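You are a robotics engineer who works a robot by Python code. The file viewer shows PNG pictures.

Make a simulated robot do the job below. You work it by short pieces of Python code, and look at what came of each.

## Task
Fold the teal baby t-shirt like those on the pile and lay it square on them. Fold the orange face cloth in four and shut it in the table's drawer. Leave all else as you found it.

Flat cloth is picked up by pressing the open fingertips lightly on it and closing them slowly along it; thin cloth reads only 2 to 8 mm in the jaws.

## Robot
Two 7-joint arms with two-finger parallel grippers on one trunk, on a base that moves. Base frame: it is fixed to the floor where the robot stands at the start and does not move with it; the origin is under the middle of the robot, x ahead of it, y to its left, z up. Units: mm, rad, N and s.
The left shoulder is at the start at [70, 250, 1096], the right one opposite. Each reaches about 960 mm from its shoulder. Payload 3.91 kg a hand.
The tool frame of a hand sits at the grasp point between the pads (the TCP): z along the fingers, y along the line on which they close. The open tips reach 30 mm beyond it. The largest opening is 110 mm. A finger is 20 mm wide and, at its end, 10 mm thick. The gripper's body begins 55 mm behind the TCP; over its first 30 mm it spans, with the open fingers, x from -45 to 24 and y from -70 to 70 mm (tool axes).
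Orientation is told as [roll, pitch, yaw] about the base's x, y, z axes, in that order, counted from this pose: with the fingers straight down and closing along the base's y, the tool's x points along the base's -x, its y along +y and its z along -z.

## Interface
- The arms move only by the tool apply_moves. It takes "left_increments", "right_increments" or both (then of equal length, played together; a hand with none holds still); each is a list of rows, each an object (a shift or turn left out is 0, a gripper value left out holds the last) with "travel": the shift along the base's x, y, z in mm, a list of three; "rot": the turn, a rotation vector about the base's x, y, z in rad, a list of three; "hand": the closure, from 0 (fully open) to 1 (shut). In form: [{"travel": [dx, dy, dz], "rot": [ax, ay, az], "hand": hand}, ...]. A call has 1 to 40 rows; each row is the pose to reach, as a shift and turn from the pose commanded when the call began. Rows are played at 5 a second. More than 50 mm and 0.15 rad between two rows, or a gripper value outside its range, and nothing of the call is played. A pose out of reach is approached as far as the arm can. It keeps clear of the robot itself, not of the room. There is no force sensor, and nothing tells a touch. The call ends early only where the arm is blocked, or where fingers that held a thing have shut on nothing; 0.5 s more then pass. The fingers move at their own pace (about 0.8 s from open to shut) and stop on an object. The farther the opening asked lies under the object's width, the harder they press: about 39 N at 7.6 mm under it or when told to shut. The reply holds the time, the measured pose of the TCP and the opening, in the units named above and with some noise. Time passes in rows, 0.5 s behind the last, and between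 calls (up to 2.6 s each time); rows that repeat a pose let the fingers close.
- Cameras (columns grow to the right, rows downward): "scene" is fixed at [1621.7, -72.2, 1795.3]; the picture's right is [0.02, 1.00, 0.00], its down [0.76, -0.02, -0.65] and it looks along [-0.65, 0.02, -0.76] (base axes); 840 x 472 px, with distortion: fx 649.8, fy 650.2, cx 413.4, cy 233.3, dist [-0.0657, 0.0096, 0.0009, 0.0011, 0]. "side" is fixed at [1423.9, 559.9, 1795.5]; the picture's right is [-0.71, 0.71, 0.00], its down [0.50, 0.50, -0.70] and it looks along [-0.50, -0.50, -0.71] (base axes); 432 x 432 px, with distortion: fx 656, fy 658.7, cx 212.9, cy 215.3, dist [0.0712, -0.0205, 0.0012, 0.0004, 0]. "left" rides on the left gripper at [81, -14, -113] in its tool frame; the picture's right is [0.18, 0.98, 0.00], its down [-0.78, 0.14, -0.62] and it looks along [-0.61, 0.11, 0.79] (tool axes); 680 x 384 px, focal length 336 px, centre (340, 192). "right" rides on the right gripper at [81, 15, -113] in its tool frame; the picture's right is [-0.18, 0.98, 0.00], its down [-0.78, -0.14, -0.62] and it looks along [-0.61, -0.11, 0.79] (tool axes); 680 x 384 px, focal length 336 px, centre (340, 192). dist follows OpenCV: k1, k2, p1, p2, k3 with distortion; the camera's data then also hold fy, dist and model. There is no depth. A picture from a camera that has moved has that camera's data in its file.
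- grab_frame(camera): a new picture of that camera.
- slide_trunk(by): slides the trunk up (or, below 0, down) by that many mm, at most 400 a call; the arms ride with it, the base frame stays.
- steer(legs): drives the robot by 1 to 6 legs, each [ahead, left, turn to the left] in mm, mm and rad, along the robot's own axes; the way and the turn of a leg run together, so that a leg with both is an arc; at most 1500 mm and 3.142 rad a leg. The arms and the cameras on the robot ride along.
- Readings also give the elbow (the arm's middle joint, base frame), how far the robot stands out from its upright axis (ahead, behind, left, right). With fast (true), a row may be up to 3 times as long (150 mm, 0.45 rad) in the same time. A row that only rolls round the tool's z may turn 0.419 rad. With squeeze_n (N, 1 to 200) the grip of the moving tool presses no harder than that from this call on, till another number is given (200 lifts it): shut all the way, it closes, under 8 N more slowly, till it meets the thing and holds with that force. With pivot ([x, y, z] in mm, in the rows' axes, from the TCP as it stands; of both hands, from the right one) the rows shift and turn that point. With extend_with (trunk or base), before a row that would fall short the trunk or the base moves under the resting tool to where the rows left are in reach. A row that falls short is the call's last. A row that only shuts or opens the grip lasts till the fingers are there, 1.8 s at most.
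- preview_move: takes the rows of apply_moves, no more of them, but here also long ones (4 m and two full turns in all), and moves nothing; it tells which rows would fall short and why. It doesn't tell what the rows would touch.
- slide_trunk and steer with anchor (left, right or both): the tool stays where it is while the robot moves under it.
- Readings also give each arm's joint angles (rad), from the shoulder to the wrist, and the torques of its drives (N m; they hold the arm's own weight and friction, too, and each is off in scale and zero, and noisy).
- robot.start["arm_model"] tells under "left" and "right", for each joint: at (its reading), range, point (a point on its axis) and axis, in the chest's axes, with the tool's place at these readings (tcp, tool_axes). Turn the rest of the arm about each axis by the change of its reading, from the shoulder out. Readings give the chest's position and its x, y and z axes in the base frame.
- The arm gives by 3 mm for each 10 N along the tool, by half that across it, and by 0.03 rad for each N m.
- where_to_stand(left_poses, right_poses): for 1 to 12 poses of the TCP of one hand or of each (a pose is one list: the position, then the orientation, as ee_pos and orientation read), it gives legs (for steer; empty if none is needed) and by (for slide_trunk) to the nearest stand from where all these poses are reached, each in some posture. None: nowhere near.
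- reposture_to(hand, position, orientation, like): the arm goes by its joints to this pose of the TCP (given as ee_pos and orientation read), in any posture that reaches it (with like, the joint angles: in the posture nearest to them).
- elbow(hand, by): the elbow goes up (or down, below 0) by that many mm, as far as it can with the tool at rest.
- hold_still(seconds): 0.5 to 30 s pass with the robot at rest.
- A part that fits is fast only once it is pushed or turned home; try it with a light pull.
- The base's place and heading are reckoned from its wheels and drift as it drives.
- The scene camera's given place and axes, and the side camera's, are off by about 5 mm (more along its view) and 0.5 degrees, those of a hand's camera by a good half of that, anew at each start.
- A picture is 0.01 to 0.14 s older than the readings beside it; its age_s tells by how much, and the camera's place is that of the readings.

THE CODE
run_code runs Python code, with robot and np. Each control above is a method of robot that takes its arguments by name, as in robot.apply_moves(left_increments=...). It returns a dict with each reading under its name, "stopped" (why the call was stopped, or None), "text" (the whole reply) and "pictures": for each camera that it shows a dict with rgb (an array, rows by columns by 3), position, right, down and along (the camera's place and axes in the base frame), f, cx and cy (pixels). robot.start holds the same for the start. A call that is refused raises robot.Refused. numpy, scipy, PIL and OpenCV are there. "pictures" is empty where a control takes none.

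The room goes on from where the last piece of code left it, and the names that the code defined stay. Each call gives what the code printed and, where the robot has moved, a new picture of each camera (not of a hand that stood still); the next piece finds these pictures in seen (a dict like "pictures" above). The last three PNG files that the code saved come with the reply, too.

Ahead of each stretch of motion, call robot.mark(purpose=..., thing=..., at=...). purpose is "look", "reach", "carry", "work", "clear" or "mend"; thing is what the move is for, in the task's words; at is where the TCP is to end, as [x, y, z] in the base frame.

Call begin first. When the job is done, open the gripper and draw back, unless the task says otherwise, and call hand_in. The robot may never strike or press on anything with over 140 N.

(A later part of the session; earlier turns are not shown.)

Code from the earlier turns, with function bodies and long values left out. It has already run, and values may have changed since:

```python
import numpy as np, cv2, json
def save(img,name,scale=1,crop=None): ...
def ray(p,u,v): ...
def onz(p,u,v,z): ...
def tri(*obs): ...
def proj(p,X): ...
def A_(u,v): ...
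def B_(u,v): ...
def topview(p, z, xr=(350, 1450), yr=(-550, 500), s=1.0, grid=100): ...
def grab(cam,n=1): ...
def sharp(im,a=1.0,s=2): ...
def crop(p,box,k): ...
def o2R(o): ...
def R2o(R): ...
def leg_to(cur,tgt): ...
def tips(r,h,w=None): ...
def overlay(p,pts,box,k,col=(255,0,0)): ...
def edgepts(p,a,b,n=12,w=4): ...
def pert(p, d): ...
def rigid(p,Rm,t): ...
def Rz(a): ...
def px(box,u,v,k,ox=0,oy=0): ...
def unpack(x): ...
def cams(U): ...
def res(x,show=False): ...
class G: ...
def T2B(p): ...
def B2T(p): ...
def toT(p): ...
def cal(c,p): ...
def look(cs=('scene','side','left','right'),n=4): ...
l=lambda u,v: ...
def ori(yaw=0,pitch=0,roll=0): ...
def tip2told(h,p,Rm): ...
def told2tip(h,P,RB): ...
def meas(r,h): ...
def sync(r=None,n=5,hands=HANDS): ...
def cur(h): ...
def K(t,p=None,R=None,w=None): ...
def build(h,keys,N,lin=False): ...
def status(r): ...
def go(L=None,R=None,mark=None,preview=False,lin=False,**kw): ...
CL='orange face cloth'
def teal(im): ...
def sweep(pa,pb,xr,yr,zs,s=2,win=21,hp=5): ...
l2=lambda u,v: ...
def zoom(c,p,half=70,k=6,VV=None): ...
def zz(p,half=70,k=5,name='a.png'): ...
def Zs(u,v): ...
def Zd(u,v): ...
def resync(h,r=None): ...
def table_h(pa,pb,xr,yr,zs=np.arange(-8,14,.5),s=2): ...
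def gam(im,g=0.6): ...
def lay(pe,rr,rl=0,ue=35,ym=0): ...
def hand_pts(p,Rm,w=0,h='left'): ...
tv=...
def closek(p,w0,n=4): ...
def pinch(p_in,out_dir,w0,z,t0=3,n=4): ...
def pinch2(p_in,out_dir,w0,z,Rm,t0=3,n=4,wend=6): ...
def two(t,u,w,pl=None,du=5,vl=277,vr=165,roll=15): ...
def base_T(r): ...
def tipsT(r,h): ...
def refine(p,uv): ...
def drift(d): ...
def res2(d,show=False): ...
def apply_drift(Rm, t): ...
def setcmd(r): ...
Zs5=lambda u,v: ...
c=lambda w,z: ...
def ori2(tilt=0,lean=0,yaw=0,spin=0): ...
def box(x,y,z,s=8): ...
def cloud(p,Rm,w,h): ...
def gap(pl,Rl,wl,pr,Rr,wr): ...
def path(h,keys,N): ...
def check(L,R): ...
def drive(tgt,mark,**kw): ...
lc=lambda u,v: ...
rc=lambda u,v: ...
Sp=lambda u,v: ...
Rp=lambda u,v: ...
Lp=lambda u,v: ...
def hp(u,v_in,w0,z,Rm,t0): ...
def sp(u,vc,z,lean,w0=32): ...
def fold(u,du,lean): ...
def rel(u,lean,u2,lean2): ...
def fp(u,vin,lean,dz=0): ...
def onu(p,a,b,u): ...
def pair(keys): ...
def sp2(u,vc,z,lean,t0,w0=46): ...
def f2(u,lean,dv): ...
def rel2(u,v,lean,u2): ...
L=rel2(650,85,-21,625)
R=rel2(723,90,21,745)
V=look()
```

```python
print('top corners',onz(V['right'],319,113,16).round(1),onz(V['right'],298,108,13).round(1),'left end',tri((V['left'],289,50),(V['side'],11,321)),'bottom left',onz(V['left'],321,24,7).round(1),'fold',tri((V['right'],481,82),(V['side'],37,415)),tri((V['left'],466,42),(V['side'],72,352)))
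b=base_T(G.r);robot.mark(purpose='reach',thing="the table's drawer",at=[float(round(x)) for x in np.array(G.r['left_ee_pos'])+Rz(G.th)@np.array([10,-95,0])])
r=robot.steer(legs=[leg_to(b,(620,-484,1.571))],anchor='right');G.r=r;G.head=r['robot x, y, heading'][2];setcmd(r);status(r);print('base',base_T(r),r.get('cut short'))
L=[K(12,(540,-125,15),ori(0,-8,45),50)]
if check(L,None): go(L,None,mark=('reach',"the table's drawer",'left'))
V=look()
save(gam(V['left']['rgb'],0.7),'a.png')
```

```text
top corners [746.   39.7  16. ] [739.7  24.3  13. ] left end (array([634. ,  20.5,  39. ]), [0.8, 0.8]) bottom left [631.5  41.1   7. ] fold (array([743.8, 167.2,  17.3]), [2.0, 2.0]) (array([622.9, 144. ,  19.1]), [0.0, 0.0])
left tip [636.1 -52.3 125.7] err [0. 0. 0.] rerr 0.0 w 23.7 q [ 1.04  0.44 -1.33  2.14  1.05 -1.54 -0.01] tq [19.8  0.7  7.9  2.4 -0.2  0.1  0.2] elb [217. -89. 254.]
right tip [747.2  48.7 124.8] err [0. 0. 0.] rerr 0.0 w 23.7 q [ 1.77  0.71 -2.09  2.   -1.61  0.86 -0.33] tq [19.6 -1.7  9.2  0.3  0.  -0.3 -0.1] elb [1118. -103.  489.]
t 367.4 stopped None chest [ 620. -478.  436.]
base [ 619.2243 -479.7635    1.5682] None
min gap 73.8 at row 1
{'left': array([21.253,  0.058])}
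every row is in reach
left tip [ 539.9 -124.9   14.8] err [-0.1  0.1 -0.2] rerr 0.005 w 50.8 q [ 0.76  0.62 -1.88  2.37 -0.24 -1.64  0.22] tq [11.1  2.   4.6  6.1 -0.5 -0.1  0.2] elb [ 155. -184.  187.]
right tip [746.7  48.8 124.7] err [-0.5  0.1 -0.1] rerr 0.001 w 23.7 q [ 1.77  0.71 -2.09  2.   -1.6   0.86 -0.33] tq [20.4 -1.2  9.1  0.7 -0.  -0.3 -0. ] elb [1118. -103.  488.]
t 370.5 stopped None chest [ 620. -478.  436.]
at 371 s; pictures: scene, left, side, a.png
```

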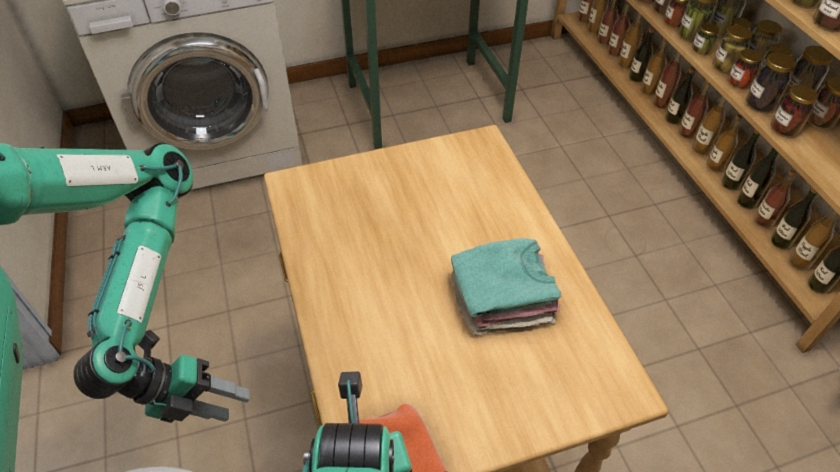

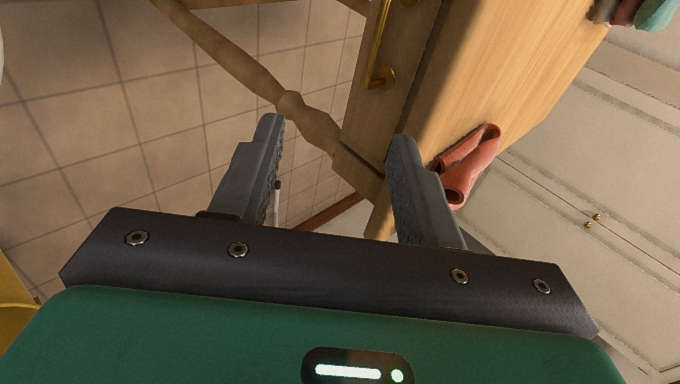

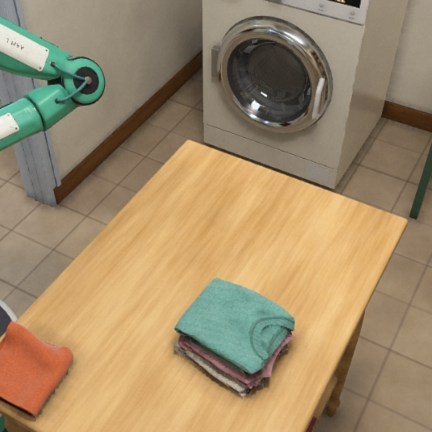

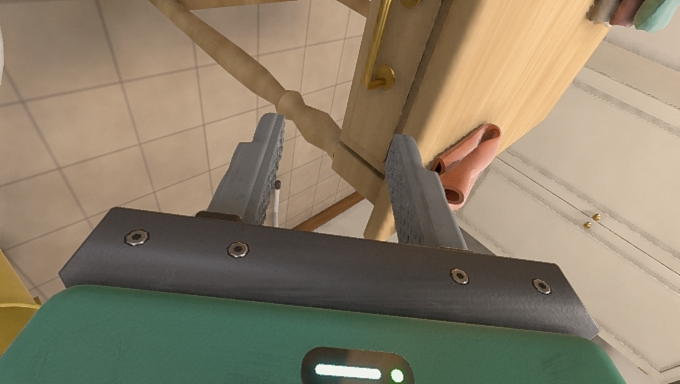

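```python
bl=(320,0,470,200)
a=gam(sharp(crop(V['left'],bl,4.5),.6,3),0.6)
bs=(270,240,350,472);b=gam(sharp(crop(V['scene'],bs,3.88),.6,3),0.7)
h=min(a.shape[0],b.shape[0]);save(np.hstack([a[:h],b[:h]]),'a.png');print(a.shape,b.shape)
save(gam(V['right']['rgb'],0.7),'b.png')
```

```text
(900, 675, 3) (900, 310, 3)
at 371 s; pictures: a.png, b.png
```

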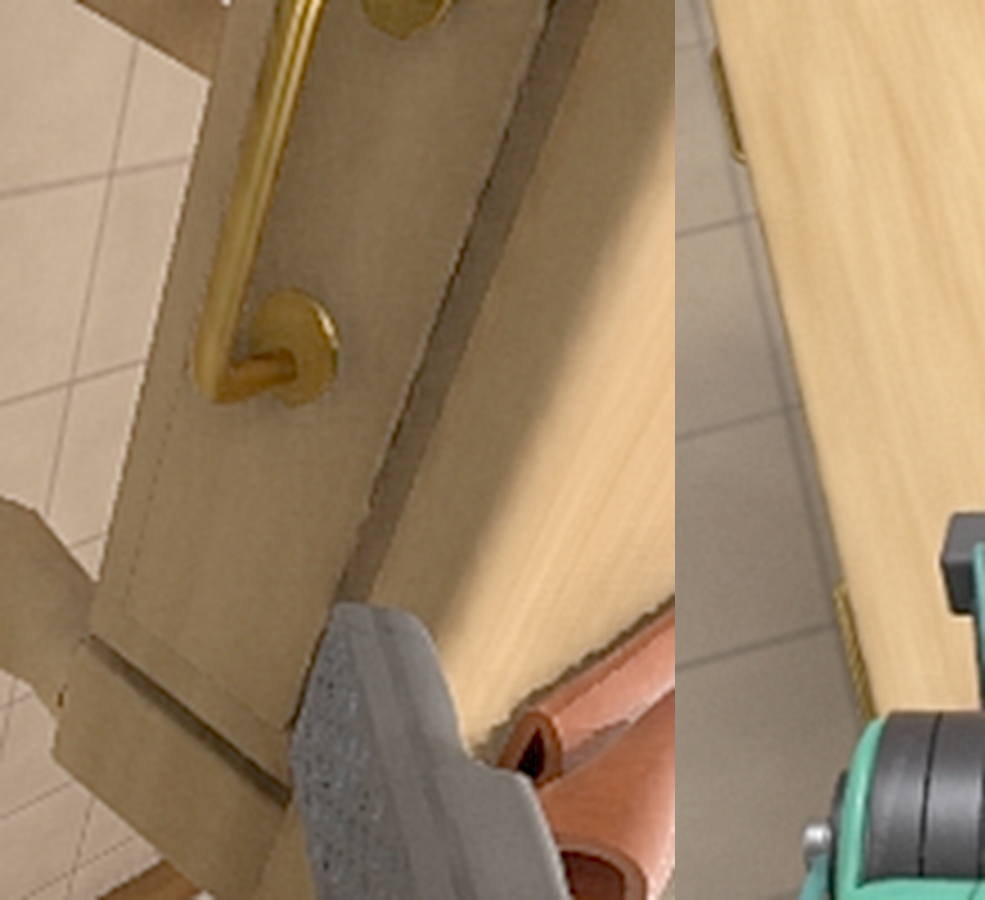

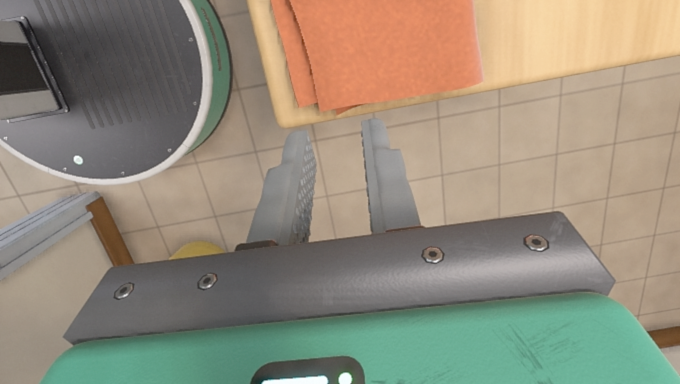

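```python
Lp=lambda u,v:(V['left'],*px(bl,u,v,4.5));Sp=lambda u,v:(V['scene'],*px(bs,u,v,3.88,675))
o,d1=ray(*Sp(838,590));_,d2=ray(*Sp(868,705));nrm=np.cross(d1,d2)
def onpl(obs,o0,n):
    o,d=ray(*obs);return (o+d*((o0-o)@n)/(d@n)).round(1)
for q in [(298,5),(255,190),(212,375)]: print('bar',onpl(Lp(*q),o,nrm))
print('scene ends',[onz(*Sp(*q),-70).round(1) for q in [(838,585),(870,712),(716,52),(738,158)]],'edge',[onz(*Sp(*q),0).round(1) for q in [(845,570),(752,165)]])
ey=np.array([0,1.,0])
for vf in (15,25,35):
    print(vf,'base',onpl(Lp(295,350),np.array([0,vf,0]),ey),onpl(Lp(405,0),np.array([0,vf,0]),ey),'bottom edge',onpl(Lp(150,350),np.array([0,vf,0]),ey),'right end',onpl(Lp(92,635),np.array([0,vf,0]),ey),onpl(Lp(285,800),np.array([0,vf,0]),ey))
print('top lower edge',[onpl(Lp(*q),np.array([0,3,0]),ey) for q in [(595,5),(490,280),(375,590)]],'upper',[onpl(Lp(*q),np.array([0,3,0]),ey) for q in [(660,160),(470,560)]])
```

```text
bar [513.5  -5.1 -65.6]
bar [543.4  -4.5 -64.8]
bar [579.   -3.8 -63.9]
scene ends [array([506. ,  -4.7, -70. ]), array([571.4,  -3.9, -70. ]), array([175.8,  -3.8, -70. ]), array([249.9,  -5. , -70. ])] edge [array([537.2,   0.7,   0. ]), array([310.4,   1.9,   0. ])]
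15 base [575.6  15.  -59.4] [511.8  15.  -59. ] bottom edge [593.8  15.  -94.9] right end [669.8  15.  -92.1] [672.2  15.  -25.2]
25 base [581.2  25.  -65.8] [514.7  25.  -65.4] bottom edge [ 600.1   25.  -102.8] right end [679.2  25.  -99.9] [681.7  25.  -30.2]
35 base [586.7  35.  -72.2] [517.6  35.  -71.8] bottom edge [ 606.3   35.  -110.6] right end [ 688.6   35.  -107.6] [691.2  35.  -35.2]
top lower edge [array([498. ,   3. , -19.6]), array([539.8,   3. , -19.1]), array([602.2,   3. , -17.7])] upper [array([512.3,   3. ,  -0.3]), array([585.2,   3. ,  -2.1])]
at 371 s; pictures: none, as the robot has not moved
```

```python
DR="the table's drawer"
RH=Rz(np.radians(-8))@ori(0,0,65);fd=RH[:,2];print(fd)
bar=np.array([546,-4.5,-65.]);tip=bar+11*fd
A=[K(5,tip-55*fd,RH,28),K(9,tip)]
Pl=[K(12,tip,w=0),K(35,tip+[0,-260,0])]
check(A+Pl,None)
go(A,None,mark=('reach',DR,'left'))
V=look(('left','scene'))
save(gam(sharp(crop(V['left'],(220,20,480,220),4),.6,3),0.6),'a.png')
```

```text
[ 0.1261  0.8975 -0.4226]
min gap 208.6 at row 9
{'left': array([26.749,  0.072])}
every row is in reach
left tip [547.7   5.5 -69.7] err [ 0.3  0.1 -0. ] rerr 0.006 w 27.8 q [ 0.79  0.52 -1.94  1.87 -0.56 -1.39  0.35] tq [14.7  1.8  5.   6.1 -0.5 -0.4  0.2] elb [ 186. -165.  180.]
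right tip [746.8  48.7 124.7] err [-0.4  0.  -0.1] rerr 0.001 w 23.7 q [ 1.77  0.71 -2.09  2.   -1.6   0.86 -0.33] tq [20.4 -0.8  9.   0.5 -0.  -0.3 -0. ] elb [1118. -103.  488.]
t 372.9 stopped None chest [ 620. -478.  436.]
at 373 s; pictures: scene, left, side, a.png
```

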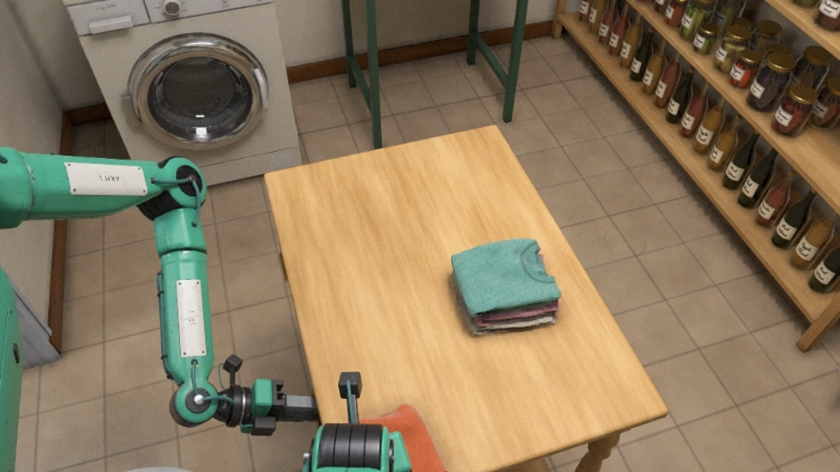

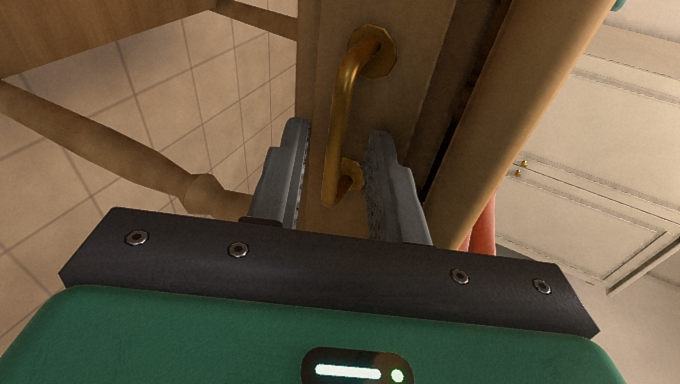

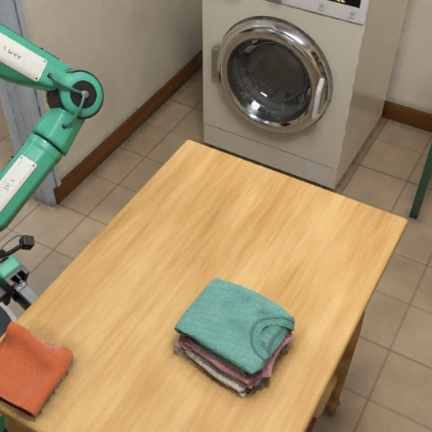

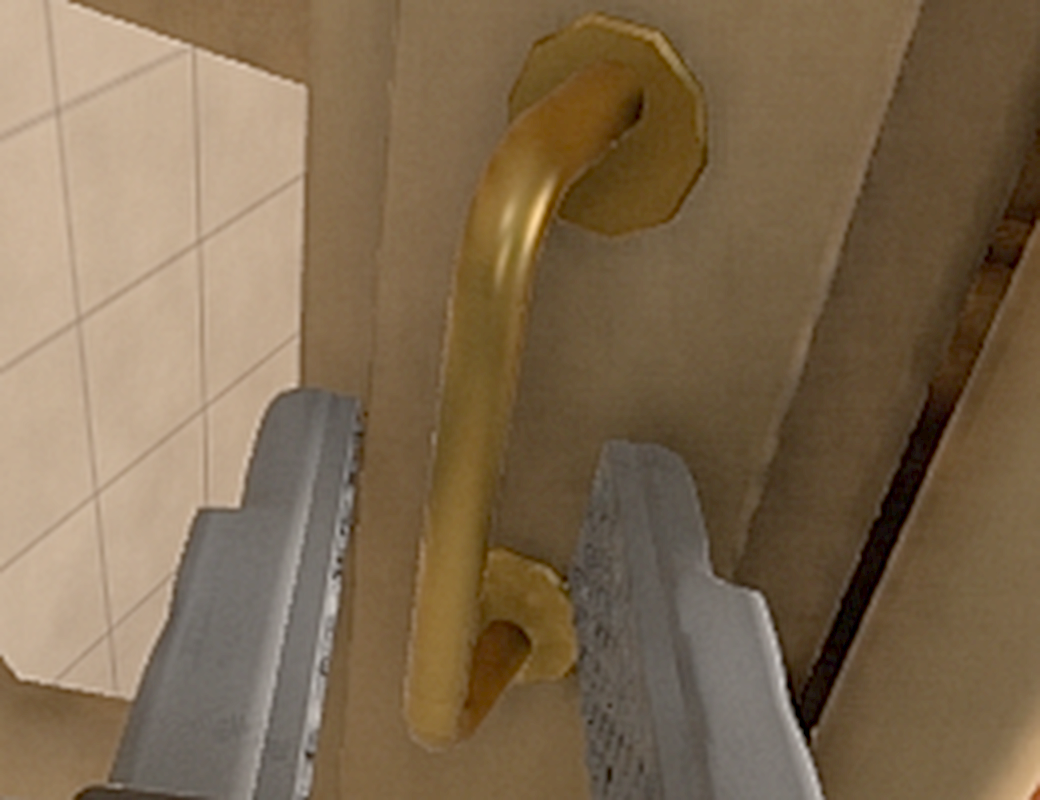

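```python
L=[K(2,tip,w=0),K(3,tip),K(15,tip+[0,-160,0])]
go(L,None,mark=('work',DR,'left'))
V=look()
save(gam(V['scene']['rgb'][200:472,130:560].repeat(3,0).repeat(3,1),0.8),'a.png')
```

```text
left tip [ 547.1 -149.   -70.2] err [-0.3  5.6 -0.6] rerr 0.028 w 8.3 q [ 0.57  0.51 -2.07  2.01 -0.81 -1.68  0.35] tq [ 4.8  0.6  0.2  8.2 -0.5  0.  -0.4] elb [ 191. -225.  130.]
right tip [746.4  49.3 124.6] err [-0.8  0.6 -0.2] rerr 0.001 w 23.7 q [ 1.77  0.71 -2.09  2.   -1.6   0.86 -0.33] tq [20.  -1.4  9.   0.5  0.  -0.3  0. ] elb [1118. -103.  488.]
t 376.7 stopped None chest [ 620. -477.  436.]
at 377 s; pictures: scene, left, side, a.png
```

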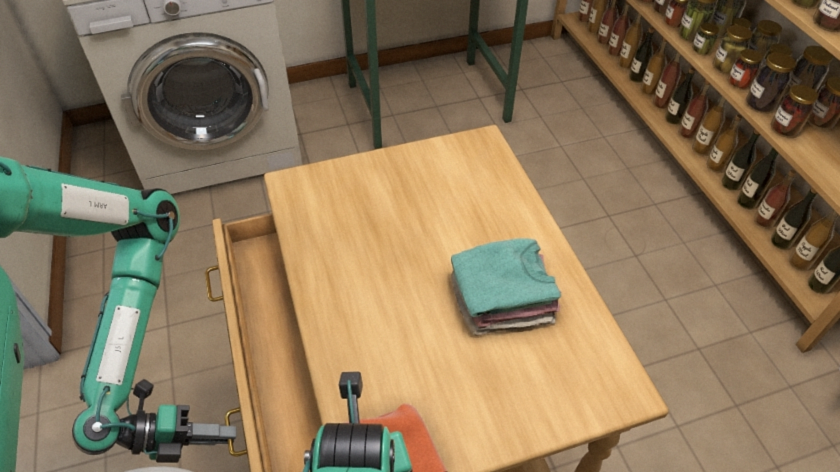

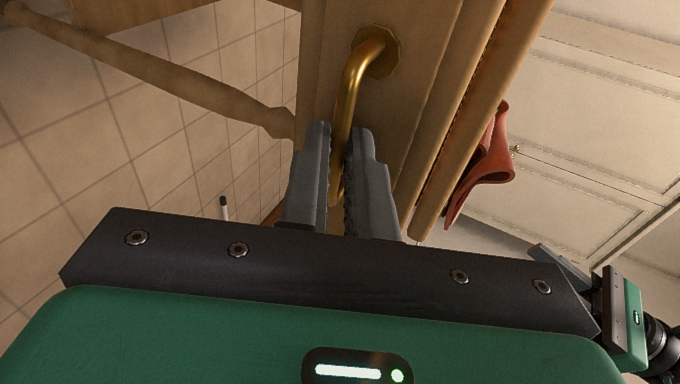

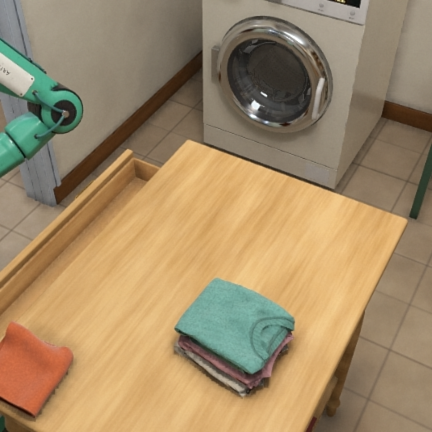

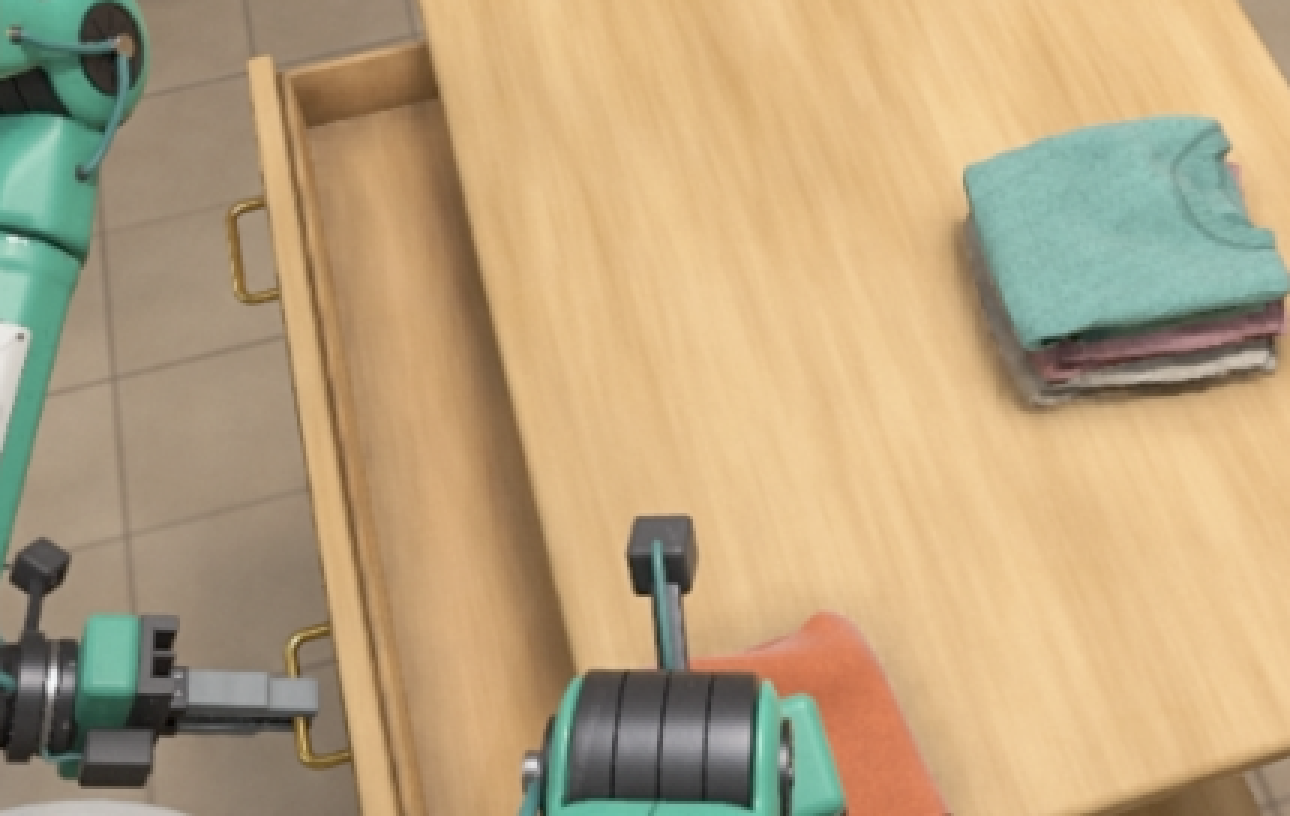

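```python
for d in (215,268):
    r=go([K(5,tip+[0,-d,0])],None,mark=('work',DR,'left'))
    e=(meas(r,'left')[0]-cur('left')[0])[1]
    if e>9 or r['stopped']: print('lag',e);break
V=look()
zz((400,-100,-60),half=116,k=3.2,name='b.png')
```

```text
left tip [ 547.2 -204.3  -69.9] err [-0.2  5.3 -0.3] rerr 0.031 w 8.3 q [ 0.4   0.53 -2.02  2.02 -0.96 -1.69  0.29] tq [ 1.1  1.9 -0.8  8.4 -0.3 -0.4 -0.4] elb [ 183. -281.  107.]
right tip [746.8  49.3 124.5] err [-0.4  0.6 -0.3] rerr 0.001 w 23.7 q [ 1.77  0.71 -2.09  2.   -1.6   0.86 -0.33] tq [19.9 -1.7  8.7  0.4 -0.1 -0.4 -0. ] elb [1117. -103.  489.]
t 378.1 stopped None chest [ 620. -477.  436.]
left tip [ 547.1 -249.8  -69.9] err [-0.2 12.8 -0.2] rerr 0.035 w 8.3 q [ 0.23  0.55 -1.95  2.01 -1.11 -1.68  0.24] tq [-9.4  2.1 -6.3  8.4  0.2  0.6 -0.4] elb [ 178. -338.   93.]
right tip [746.7  50.1 123.6] err [-0.5  1.4 -1.2] rerr 0.002 w 23.7 q [ 1.77  0.71 -2.09  2.   -1.6   0.86 -0.33] tq [20.8 -0.6  9.   0.9 -0.1 -0.2  0. ] elb [1118. -103.  488.]
t 379.4 stopped None chest [ 620. -476.  436.]
lag 12.839745141331036
at 379 s; pictures: scene, left, side, b.png
```

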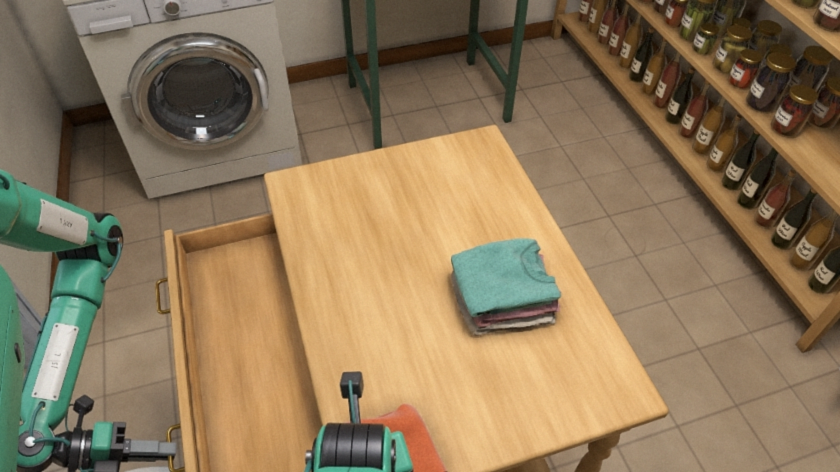

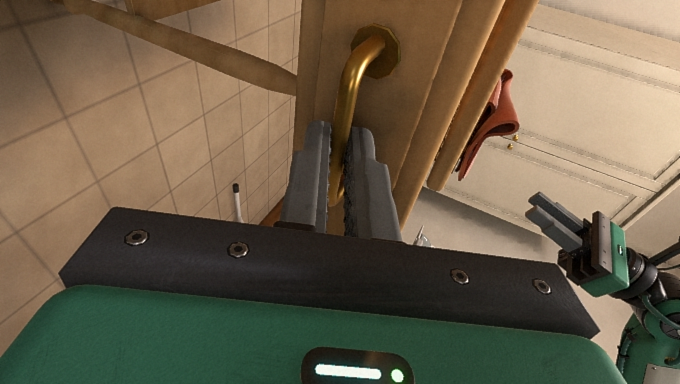

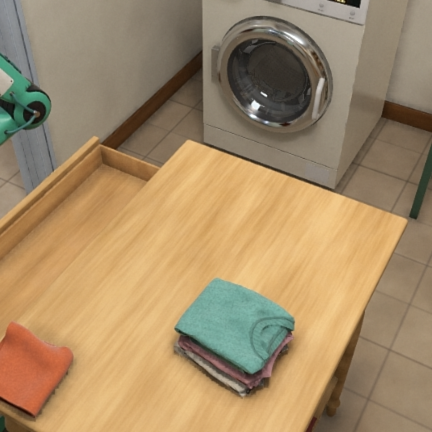

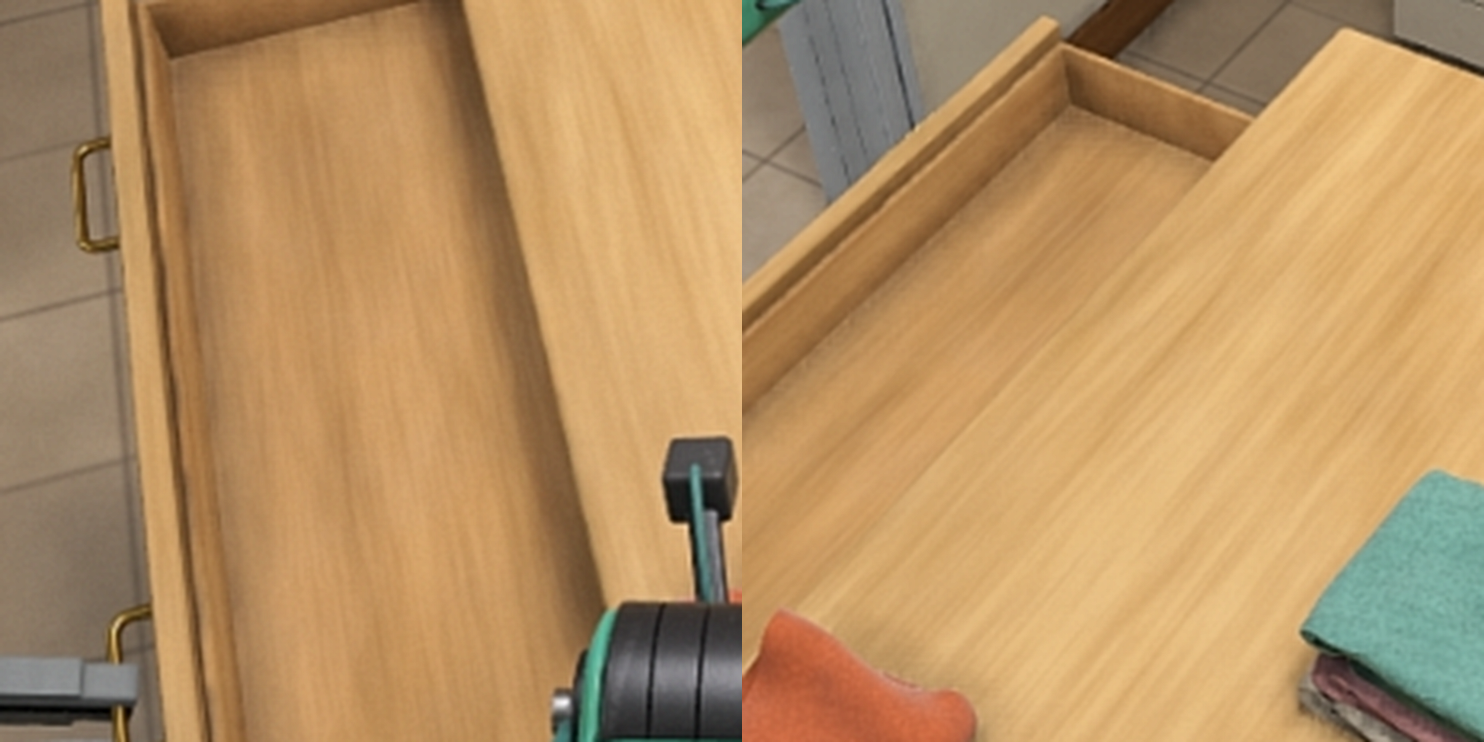

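```python
print('floor corner',tri(Zs(172,60),Zd(1073,105)),'front top',onz(*Zd(1047,16),-25).round(1),'wall top',onz(*Zd(1063,48),-35).round(1))
print('floor front line',[onz(*Zs(*q),-92).round(1) for q in [(172,60),(210,400),(243,735)]])
print('table corner',tri((V['scene'],265,174),(V['side'],189,140)),tri((V['scene'],495,125),(V['side'],408,219)))
print('cloth fold',onz(V['right'],481,82,18).round(1),onz(V['right'],473,3,18).round(1))
```

```text
floor corner (array([  90.5, -200.6,  -97.6]), [0.9, 0.9]) front top [  78.1 -223.4  -25. ] wall top [  94.2 -197.7  -35. ]
floor front line [array([  96.7, -199.4,  -92. ]), array([ 367.8, -199.3,  -92. ]), array([ 578.6, -202.9,  -92. ])]
table corner (array([-0.8,  3.1, -4.1]), [0.5, 0.5]) (array([  0.2, 546.7,  -2.7]), [1.1, 1.1])
cloth fold [745.6 166.   18. ] [691.1 161.3  18. ]
at 379 s; pictures: none, as the robot has not moved
```

```python
p0=tip+[0,-254,0]
L=[K(1,p0,w=0),K(3,p0,w=30),K(5,p0-30*fd+[0,0,4],RH),K(9,(535,-272,25)),K(16,(575,-60,95)),K(23,(636,160,75),ori(6,-20,-24),52)]
R=[K(8,(747,49,125)),K(23,(728,172,75),ori(6,18,-24),52)]
if check(L,R): go(L,R,mark=('reach',CL,'left'))
V=look()
save(np.vstack([gam(V['left']['rgb'],0.8),gam(V['right']['rgb'],0.8)]),'a.png')
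```

```text
min gap 45.4 at row 23
{'left': array([45.78 ,  0.089]), 'right': array([14.01 ,  0.022])}
left hand would fall short: row 10, 11, 12, 13, 14, 15, 16, 17, 18, 19, 20, 21, 22, 23 (row 10: joint 4 at its end (1 is at the shoulder); short by 8.0 mm and 0.035 rad; another posture of the arm reaches the last pose; with extend_with the robot looks for a place from which the rows are in reach)
at 379 s; pictures: scene, side, a.png
```

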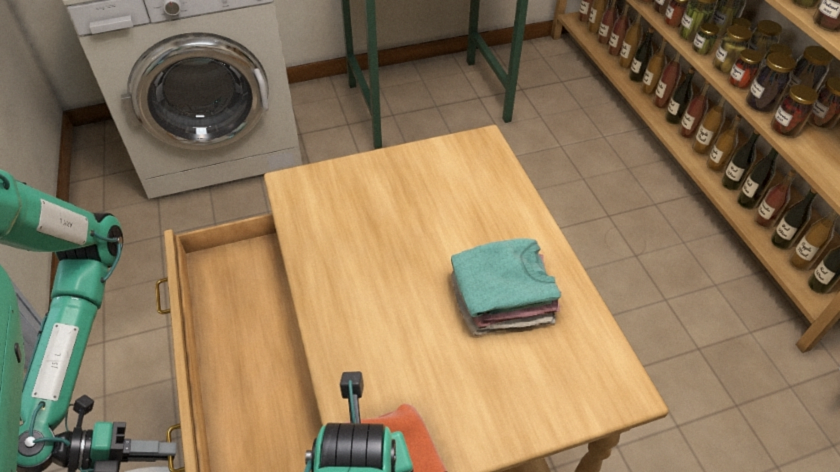

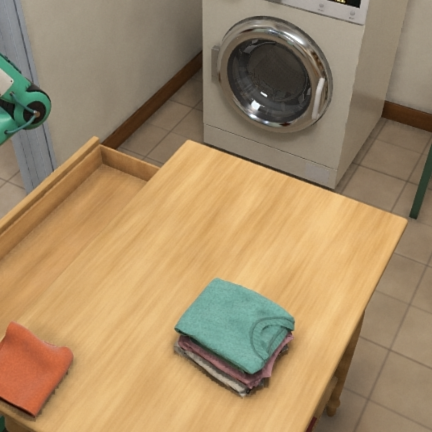

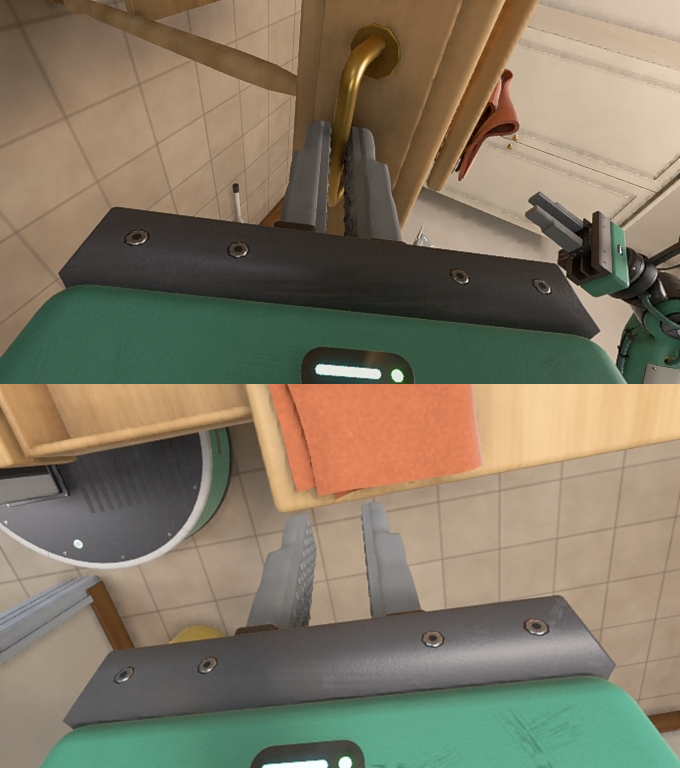

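```python
L=[K(1,p0,w=0),K(3,p0,w=30),K(5,p0-30*fd+[0,0,4]),K(9,(548,-268,28),RH),K(14,(580,-95,55),ori(0,-10,50)),K(19,(610,65,90)),K(25,(636,160,75),ori(6,-20,-24),52)]
R=[K(10,(747,49,125),cur('right')[1]),K(25,(728,172,75),ori(6,18,-24),52)]
if check(L,R): go(L,R,mark=('reach',CL,'left'))
V=look()
save(np.vstack([gam(V['left']['rgb'],0.8),gam(V['right']['rgb'],0.8)]),'a.png')
```

```text
min gap 45.4 at row 25
{'left': array([46.346,  0.121]), 'right': array([14.335,  0.033])}
every row is in reach
left tip [636.3 160.   74.9] err [ 0.3 -0.  -0.1] rerr 0.005 w 52.2 q [ 0.97  0.04 -0.77  0.97  1.19 -1.83 -0.68] tq [26.6 -0.6  4.6  5.3  0.2  0.   0.1] elb [367. -73. 224.]
right tip [727.6 172.1  75. ] err [-0.4  0.1  0. ] rerr 0.005 w 51.8 q [ 1.47  0.36 -1.88  1.04 -0.96  1.38 -1.07] tq [27.6  0.5  8.  -0.7  0.4  0.1 -0. ] elb [994. -35. 394.]
t 385.2 stopped None chest [ 620. -476.  437.]
at 385 s; pictures: scene, right, left, side, a.png
```

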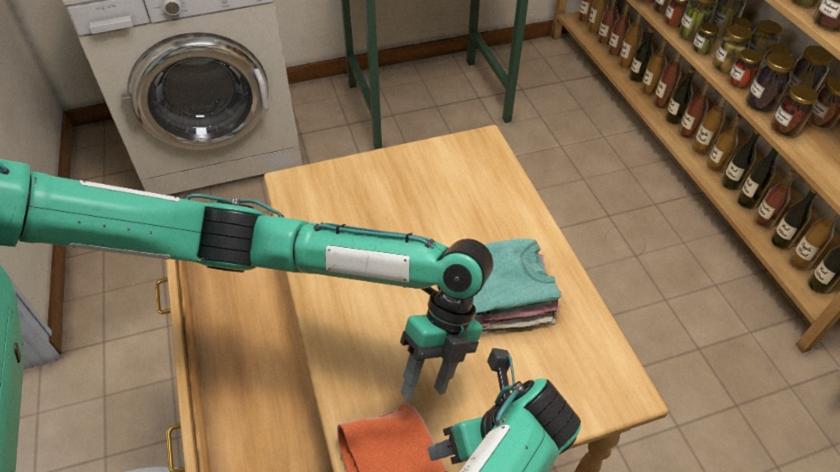

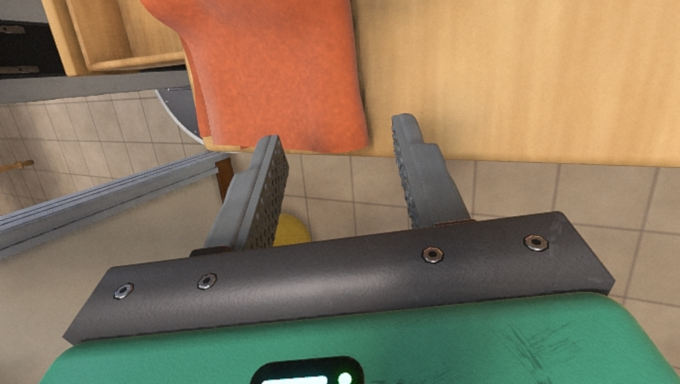

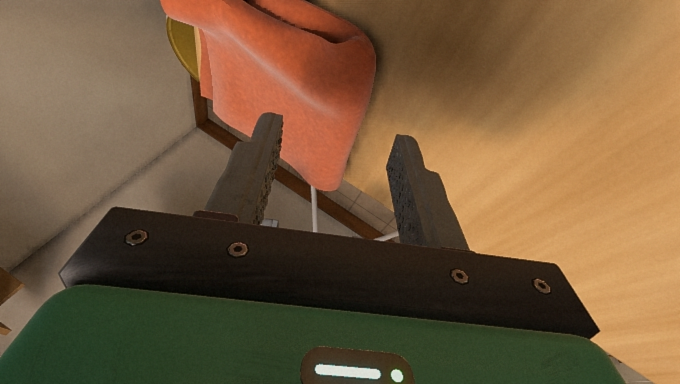

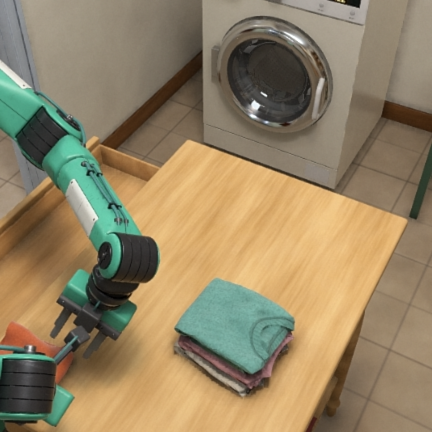

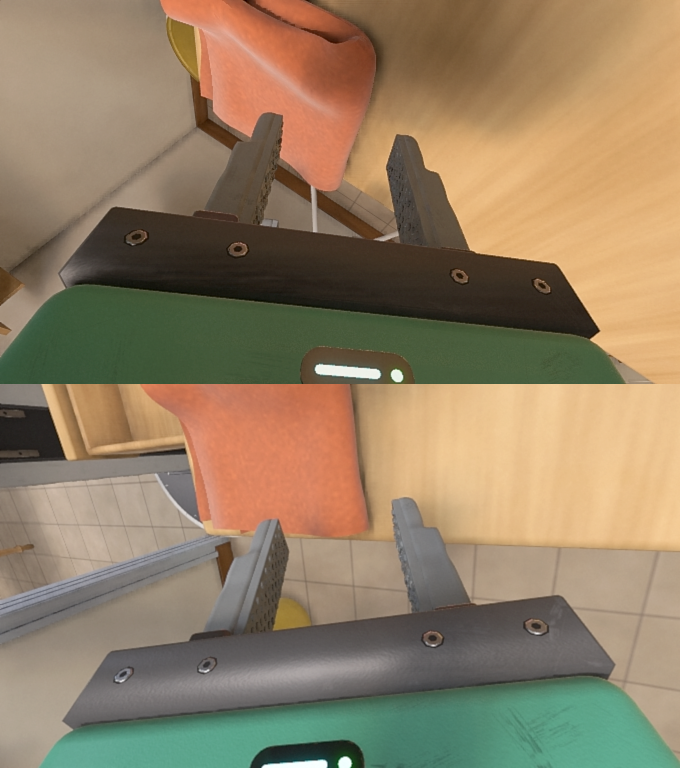

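```python
print('L',[onz(V['left'],*q,16).round(1) for q in [(368,38),(377,60),(366,105),(345,165),(333,190)]])
print('R',[onz(V['right'],*q,16).round(1) for q in [(350,3),(358,70),(367,130),(360,149),(300,151)]])
print('table end',onz(V['right'],470,161,3.5).round(1),onz(V['left'],400,229,3.5).round(1))
```

```text
L [array([618.1, 140.7,  16. ]), array([626.6, 150.1,  16. ]), array([658.1, 155.5,  16. ]), array([720.8, 160.9,  16. ]), array([759.5, 161.5,  16. ])]
R [array([659.3, 157.8,  16. ]), array([695.8, 160.5,  16. ]), array([732.3, 164.5,  16. ]), array([744.8, 158.9,  16. ]), array([747.6, 112. ,  16. ])]
table end [753.4 226.2   3.5] [771.6 232.1   3.5]
at 385 s; pictures: none, as the robot has not moved
```

```python
def fp2(u,vin,lean,dz=0):
    ks=[]
    for t,w,z in [(5,52,21),(6,43,19),(7,34,17),(8,25,15.5),(9,18,15),(10,12,15.5),(11,0,17),(12,0,17)]:
        o=0.914*max(w,8)/2
        ks.append(K(t,(u-o*0.105,vin+o,z+dz),ori(6,lean,-24) if t==5 else None,w))
    return ks
L=fp2(642,124,-19,-0.5);R=fp2(728,134.5,18)
if check(L,R): go(L,R,mark=('reach',CL,'left'))
V=look(('left','right'))
save(np.vstack([gam(crop(V['left'],(120,0,500,220),2.6),0.8),gam(crop(V['right'],(120,0,500,220),2.6),0.8)]),'a.png')
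```

```text
min gap 38.7 at row 5
{'left': array([15.687,  0.003]), 'right': array([15.638,  0.   ])}
every row is in reach
left tip [641.5 128.2  18. ] err [-0.1  0.6  1.5] rerr 0.006 w 7.4 q [ 0.87  0.06 -0.81  1.03  1.14 -1.77 -0.68] tq [21.9 -0.8  3.8  4.8 -0.  -0.4  0.2] elb [362. -96. 190.]
right tip [727.1 138.2  17.1] err [-0.6  0.   0.1] rerr 0.005 w 4.4 q [ 1.41  0.39 -1.93  1.12 -0.99  1.26 -1.06] tq [25.7  0.9  7.5  0.2  0.2  0.3 -0.1] elb [1003.  -42.  370.]
t 388.1 stopped None chest [ 620. -477.  437.]
at 388 s; pictures: scene, right, left, side, a.png
```

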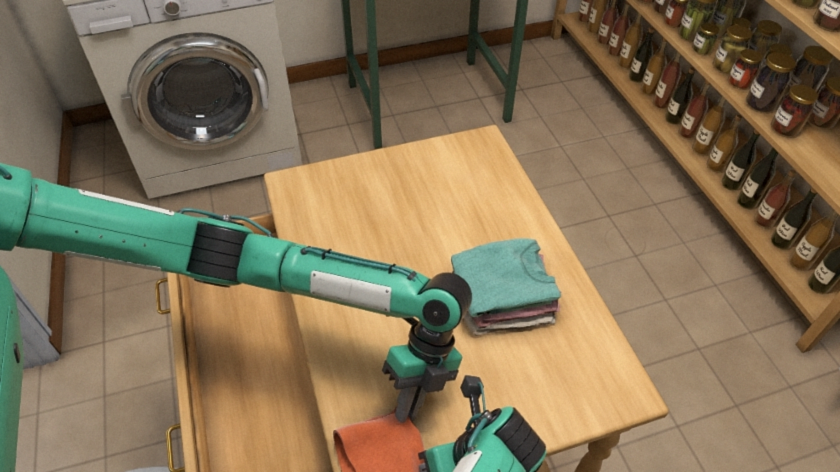

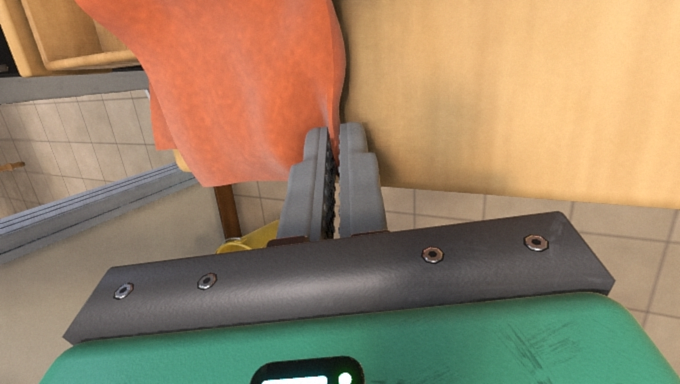

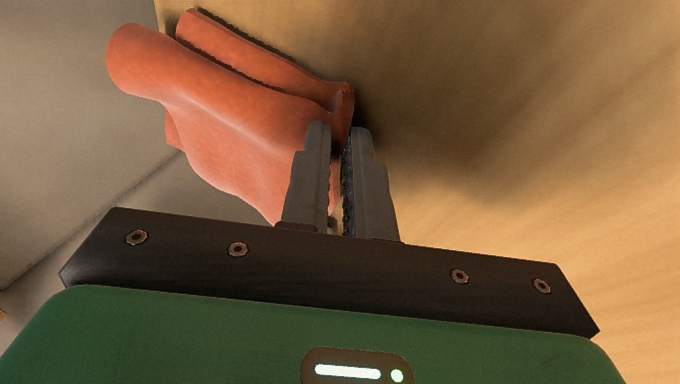

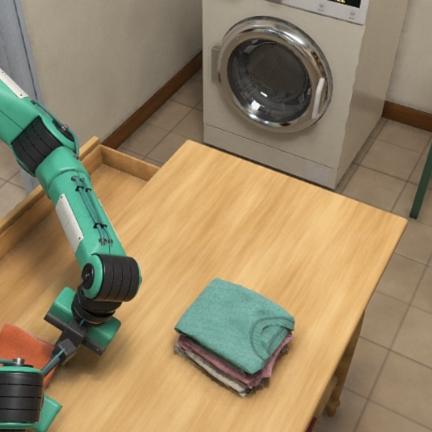

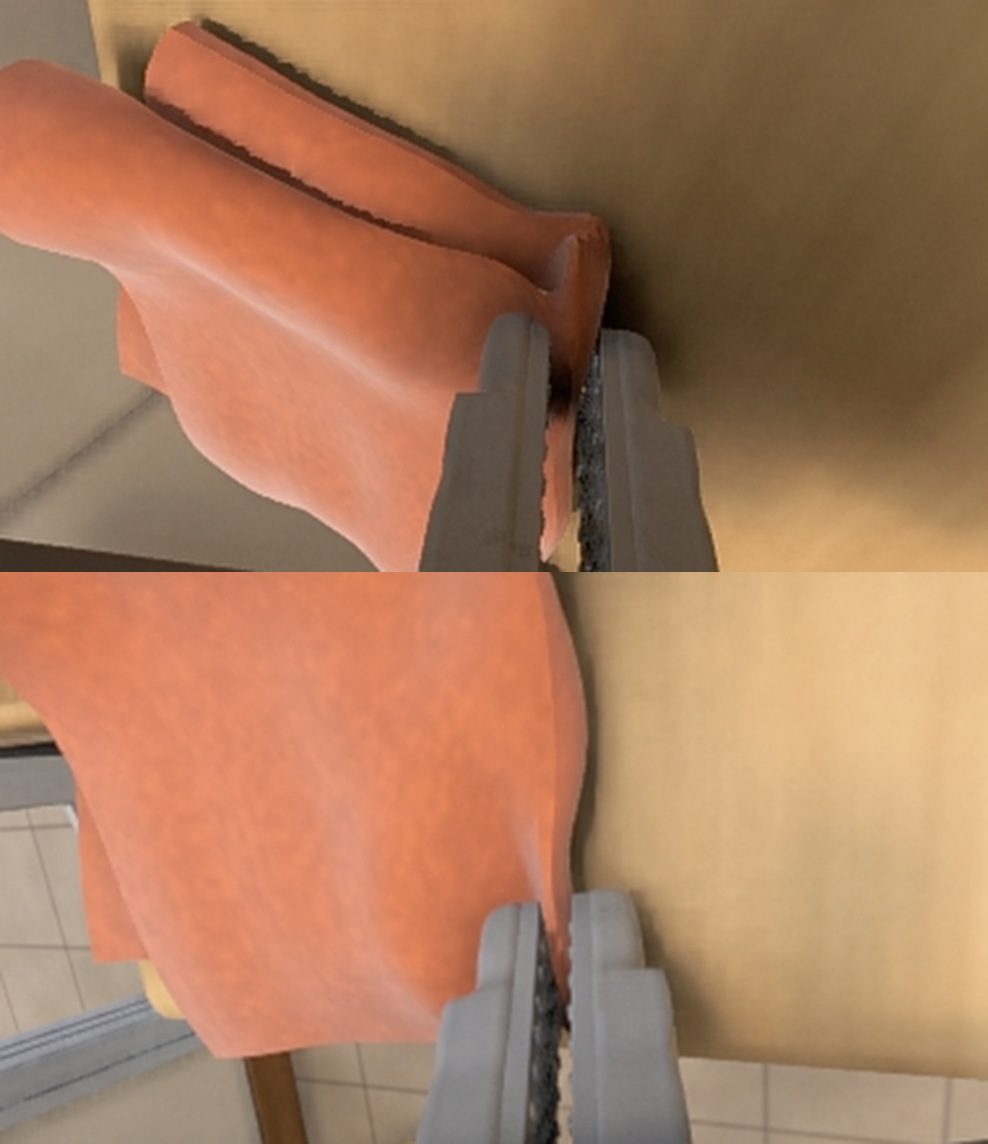

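```python
def pr(keys,half=43.5):
    L=[];R=[]
    for t,uc,v,w,yaw,tilt in keys:
        d=half*np.array([np.cos(np.radians(yaw)),np.sin(np.radians(yaw))])
        L.append(K(t,(uc-d[0],v-d[1],w),None if tilt is None else ori(yaw,-19,tilt)))
        R.append(K(t,(uc+d[0],v+d[1],w),None if tilt is None else ori(yaw,19,tilt)))
    return L,R
def room_gap(L,R):
    N=int(max(k[0] for k in L));out=[]
    boxes={'top':((0,0,-20),(760,549,3.5)),'front':((75,-232,-102),(685,-212,-21)),'wall':((85,-213,-98),(675,-199,-31)),'side':((660,-213,-98),(676,30,-31)),'floor':((85,-213,-110),(675,200,-93))}
    for h,ks in(('left',L),('right',R)):
        P=np.stack([cloud(*x,h) for x in path(h,ks,N)])
        for n,(lo,hi) in boxes.items():
            d=np.linalg.norm(np.maximum(np.maximum(np.array(lo)-P,P-np.array(hi)),0),axis=-1).min(1);out.append((h[0],n,round(float(d.min()),1),int(d.argmin())+1))
    print(out)
C1=[(3,684,128,48,6.5,None),(7,680,105,108,5,None),(11,655,65,150,3,-2),(16,570,-8,158,0,None),(20,525,-36,125,0,6)]
C2=[(5,520,-30,60,0,None),(8,520,-30,20,0,10),(11,520,-58,2,0,None),(14,520,-90,-24,0,None),(17,520,-112,-52,0,None),(19,520,-120,-72,0,10)]
full=pr(C1+[(t+20,*r) for t,*r in C2]);ok=check(*full);room_gap(*full)
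if ok: go(*pr(C1),mark=('carry',CL,'left'))
V=look()
save(np.vstack([gam(V['left']['rgb'],0.8),gam(V['right']['rgb'],0.8)]),'a.png')
zz((520,-36,60),half=70,k=5.3,name='b.png')
```

```text
min gap 38.7 at row 1
{'left': array([25.768,  0.037]), 'right': array([26.471,  0.034])}
every row is in reach
[('l', 'top', 11.4, 1), ('l', 'front', 11.6, 39), ('l', 'wall', 18.0, 39), ('l', 'side', 104.5, 1), ('l', 'floor', 15.9, 39), ('r', 'top', 11.8, 1), ('r', 'front', 11.6, 39), ('r', 'wall', 18.0, 39), ('r', 'side', 31.5, 39), ('r', 'floor', 15.9, 39)]
left tip [481.6 -35.5 125. ] err [ 0.1  0.5 -0. ] rerr 0.005 w 6.2 q [ 0.64  0.76 -0.81  2.26  1.1  -1.61 -0.44] tq [15.4  4.5  6.2  2.2  0.   0.3  0.2] elb [ 106. -222.  202.]
right tip [568.4 -35.7 125.2] err [-0.1  0.3  0.2] rerr 0.004 w 3.9 q [ 1.76  0.29 -2.06  2.06 -1.81  0.8   0.26] tq [21.2  0.8  9.   0.6 -0.2 -0.3 -0. ] elb [967. -30. 501.]
t 393.4 stopped None chest [ 619. -478.  436.]
at 393 s; pictures: scene, right, left, side, a.png, b.png
```

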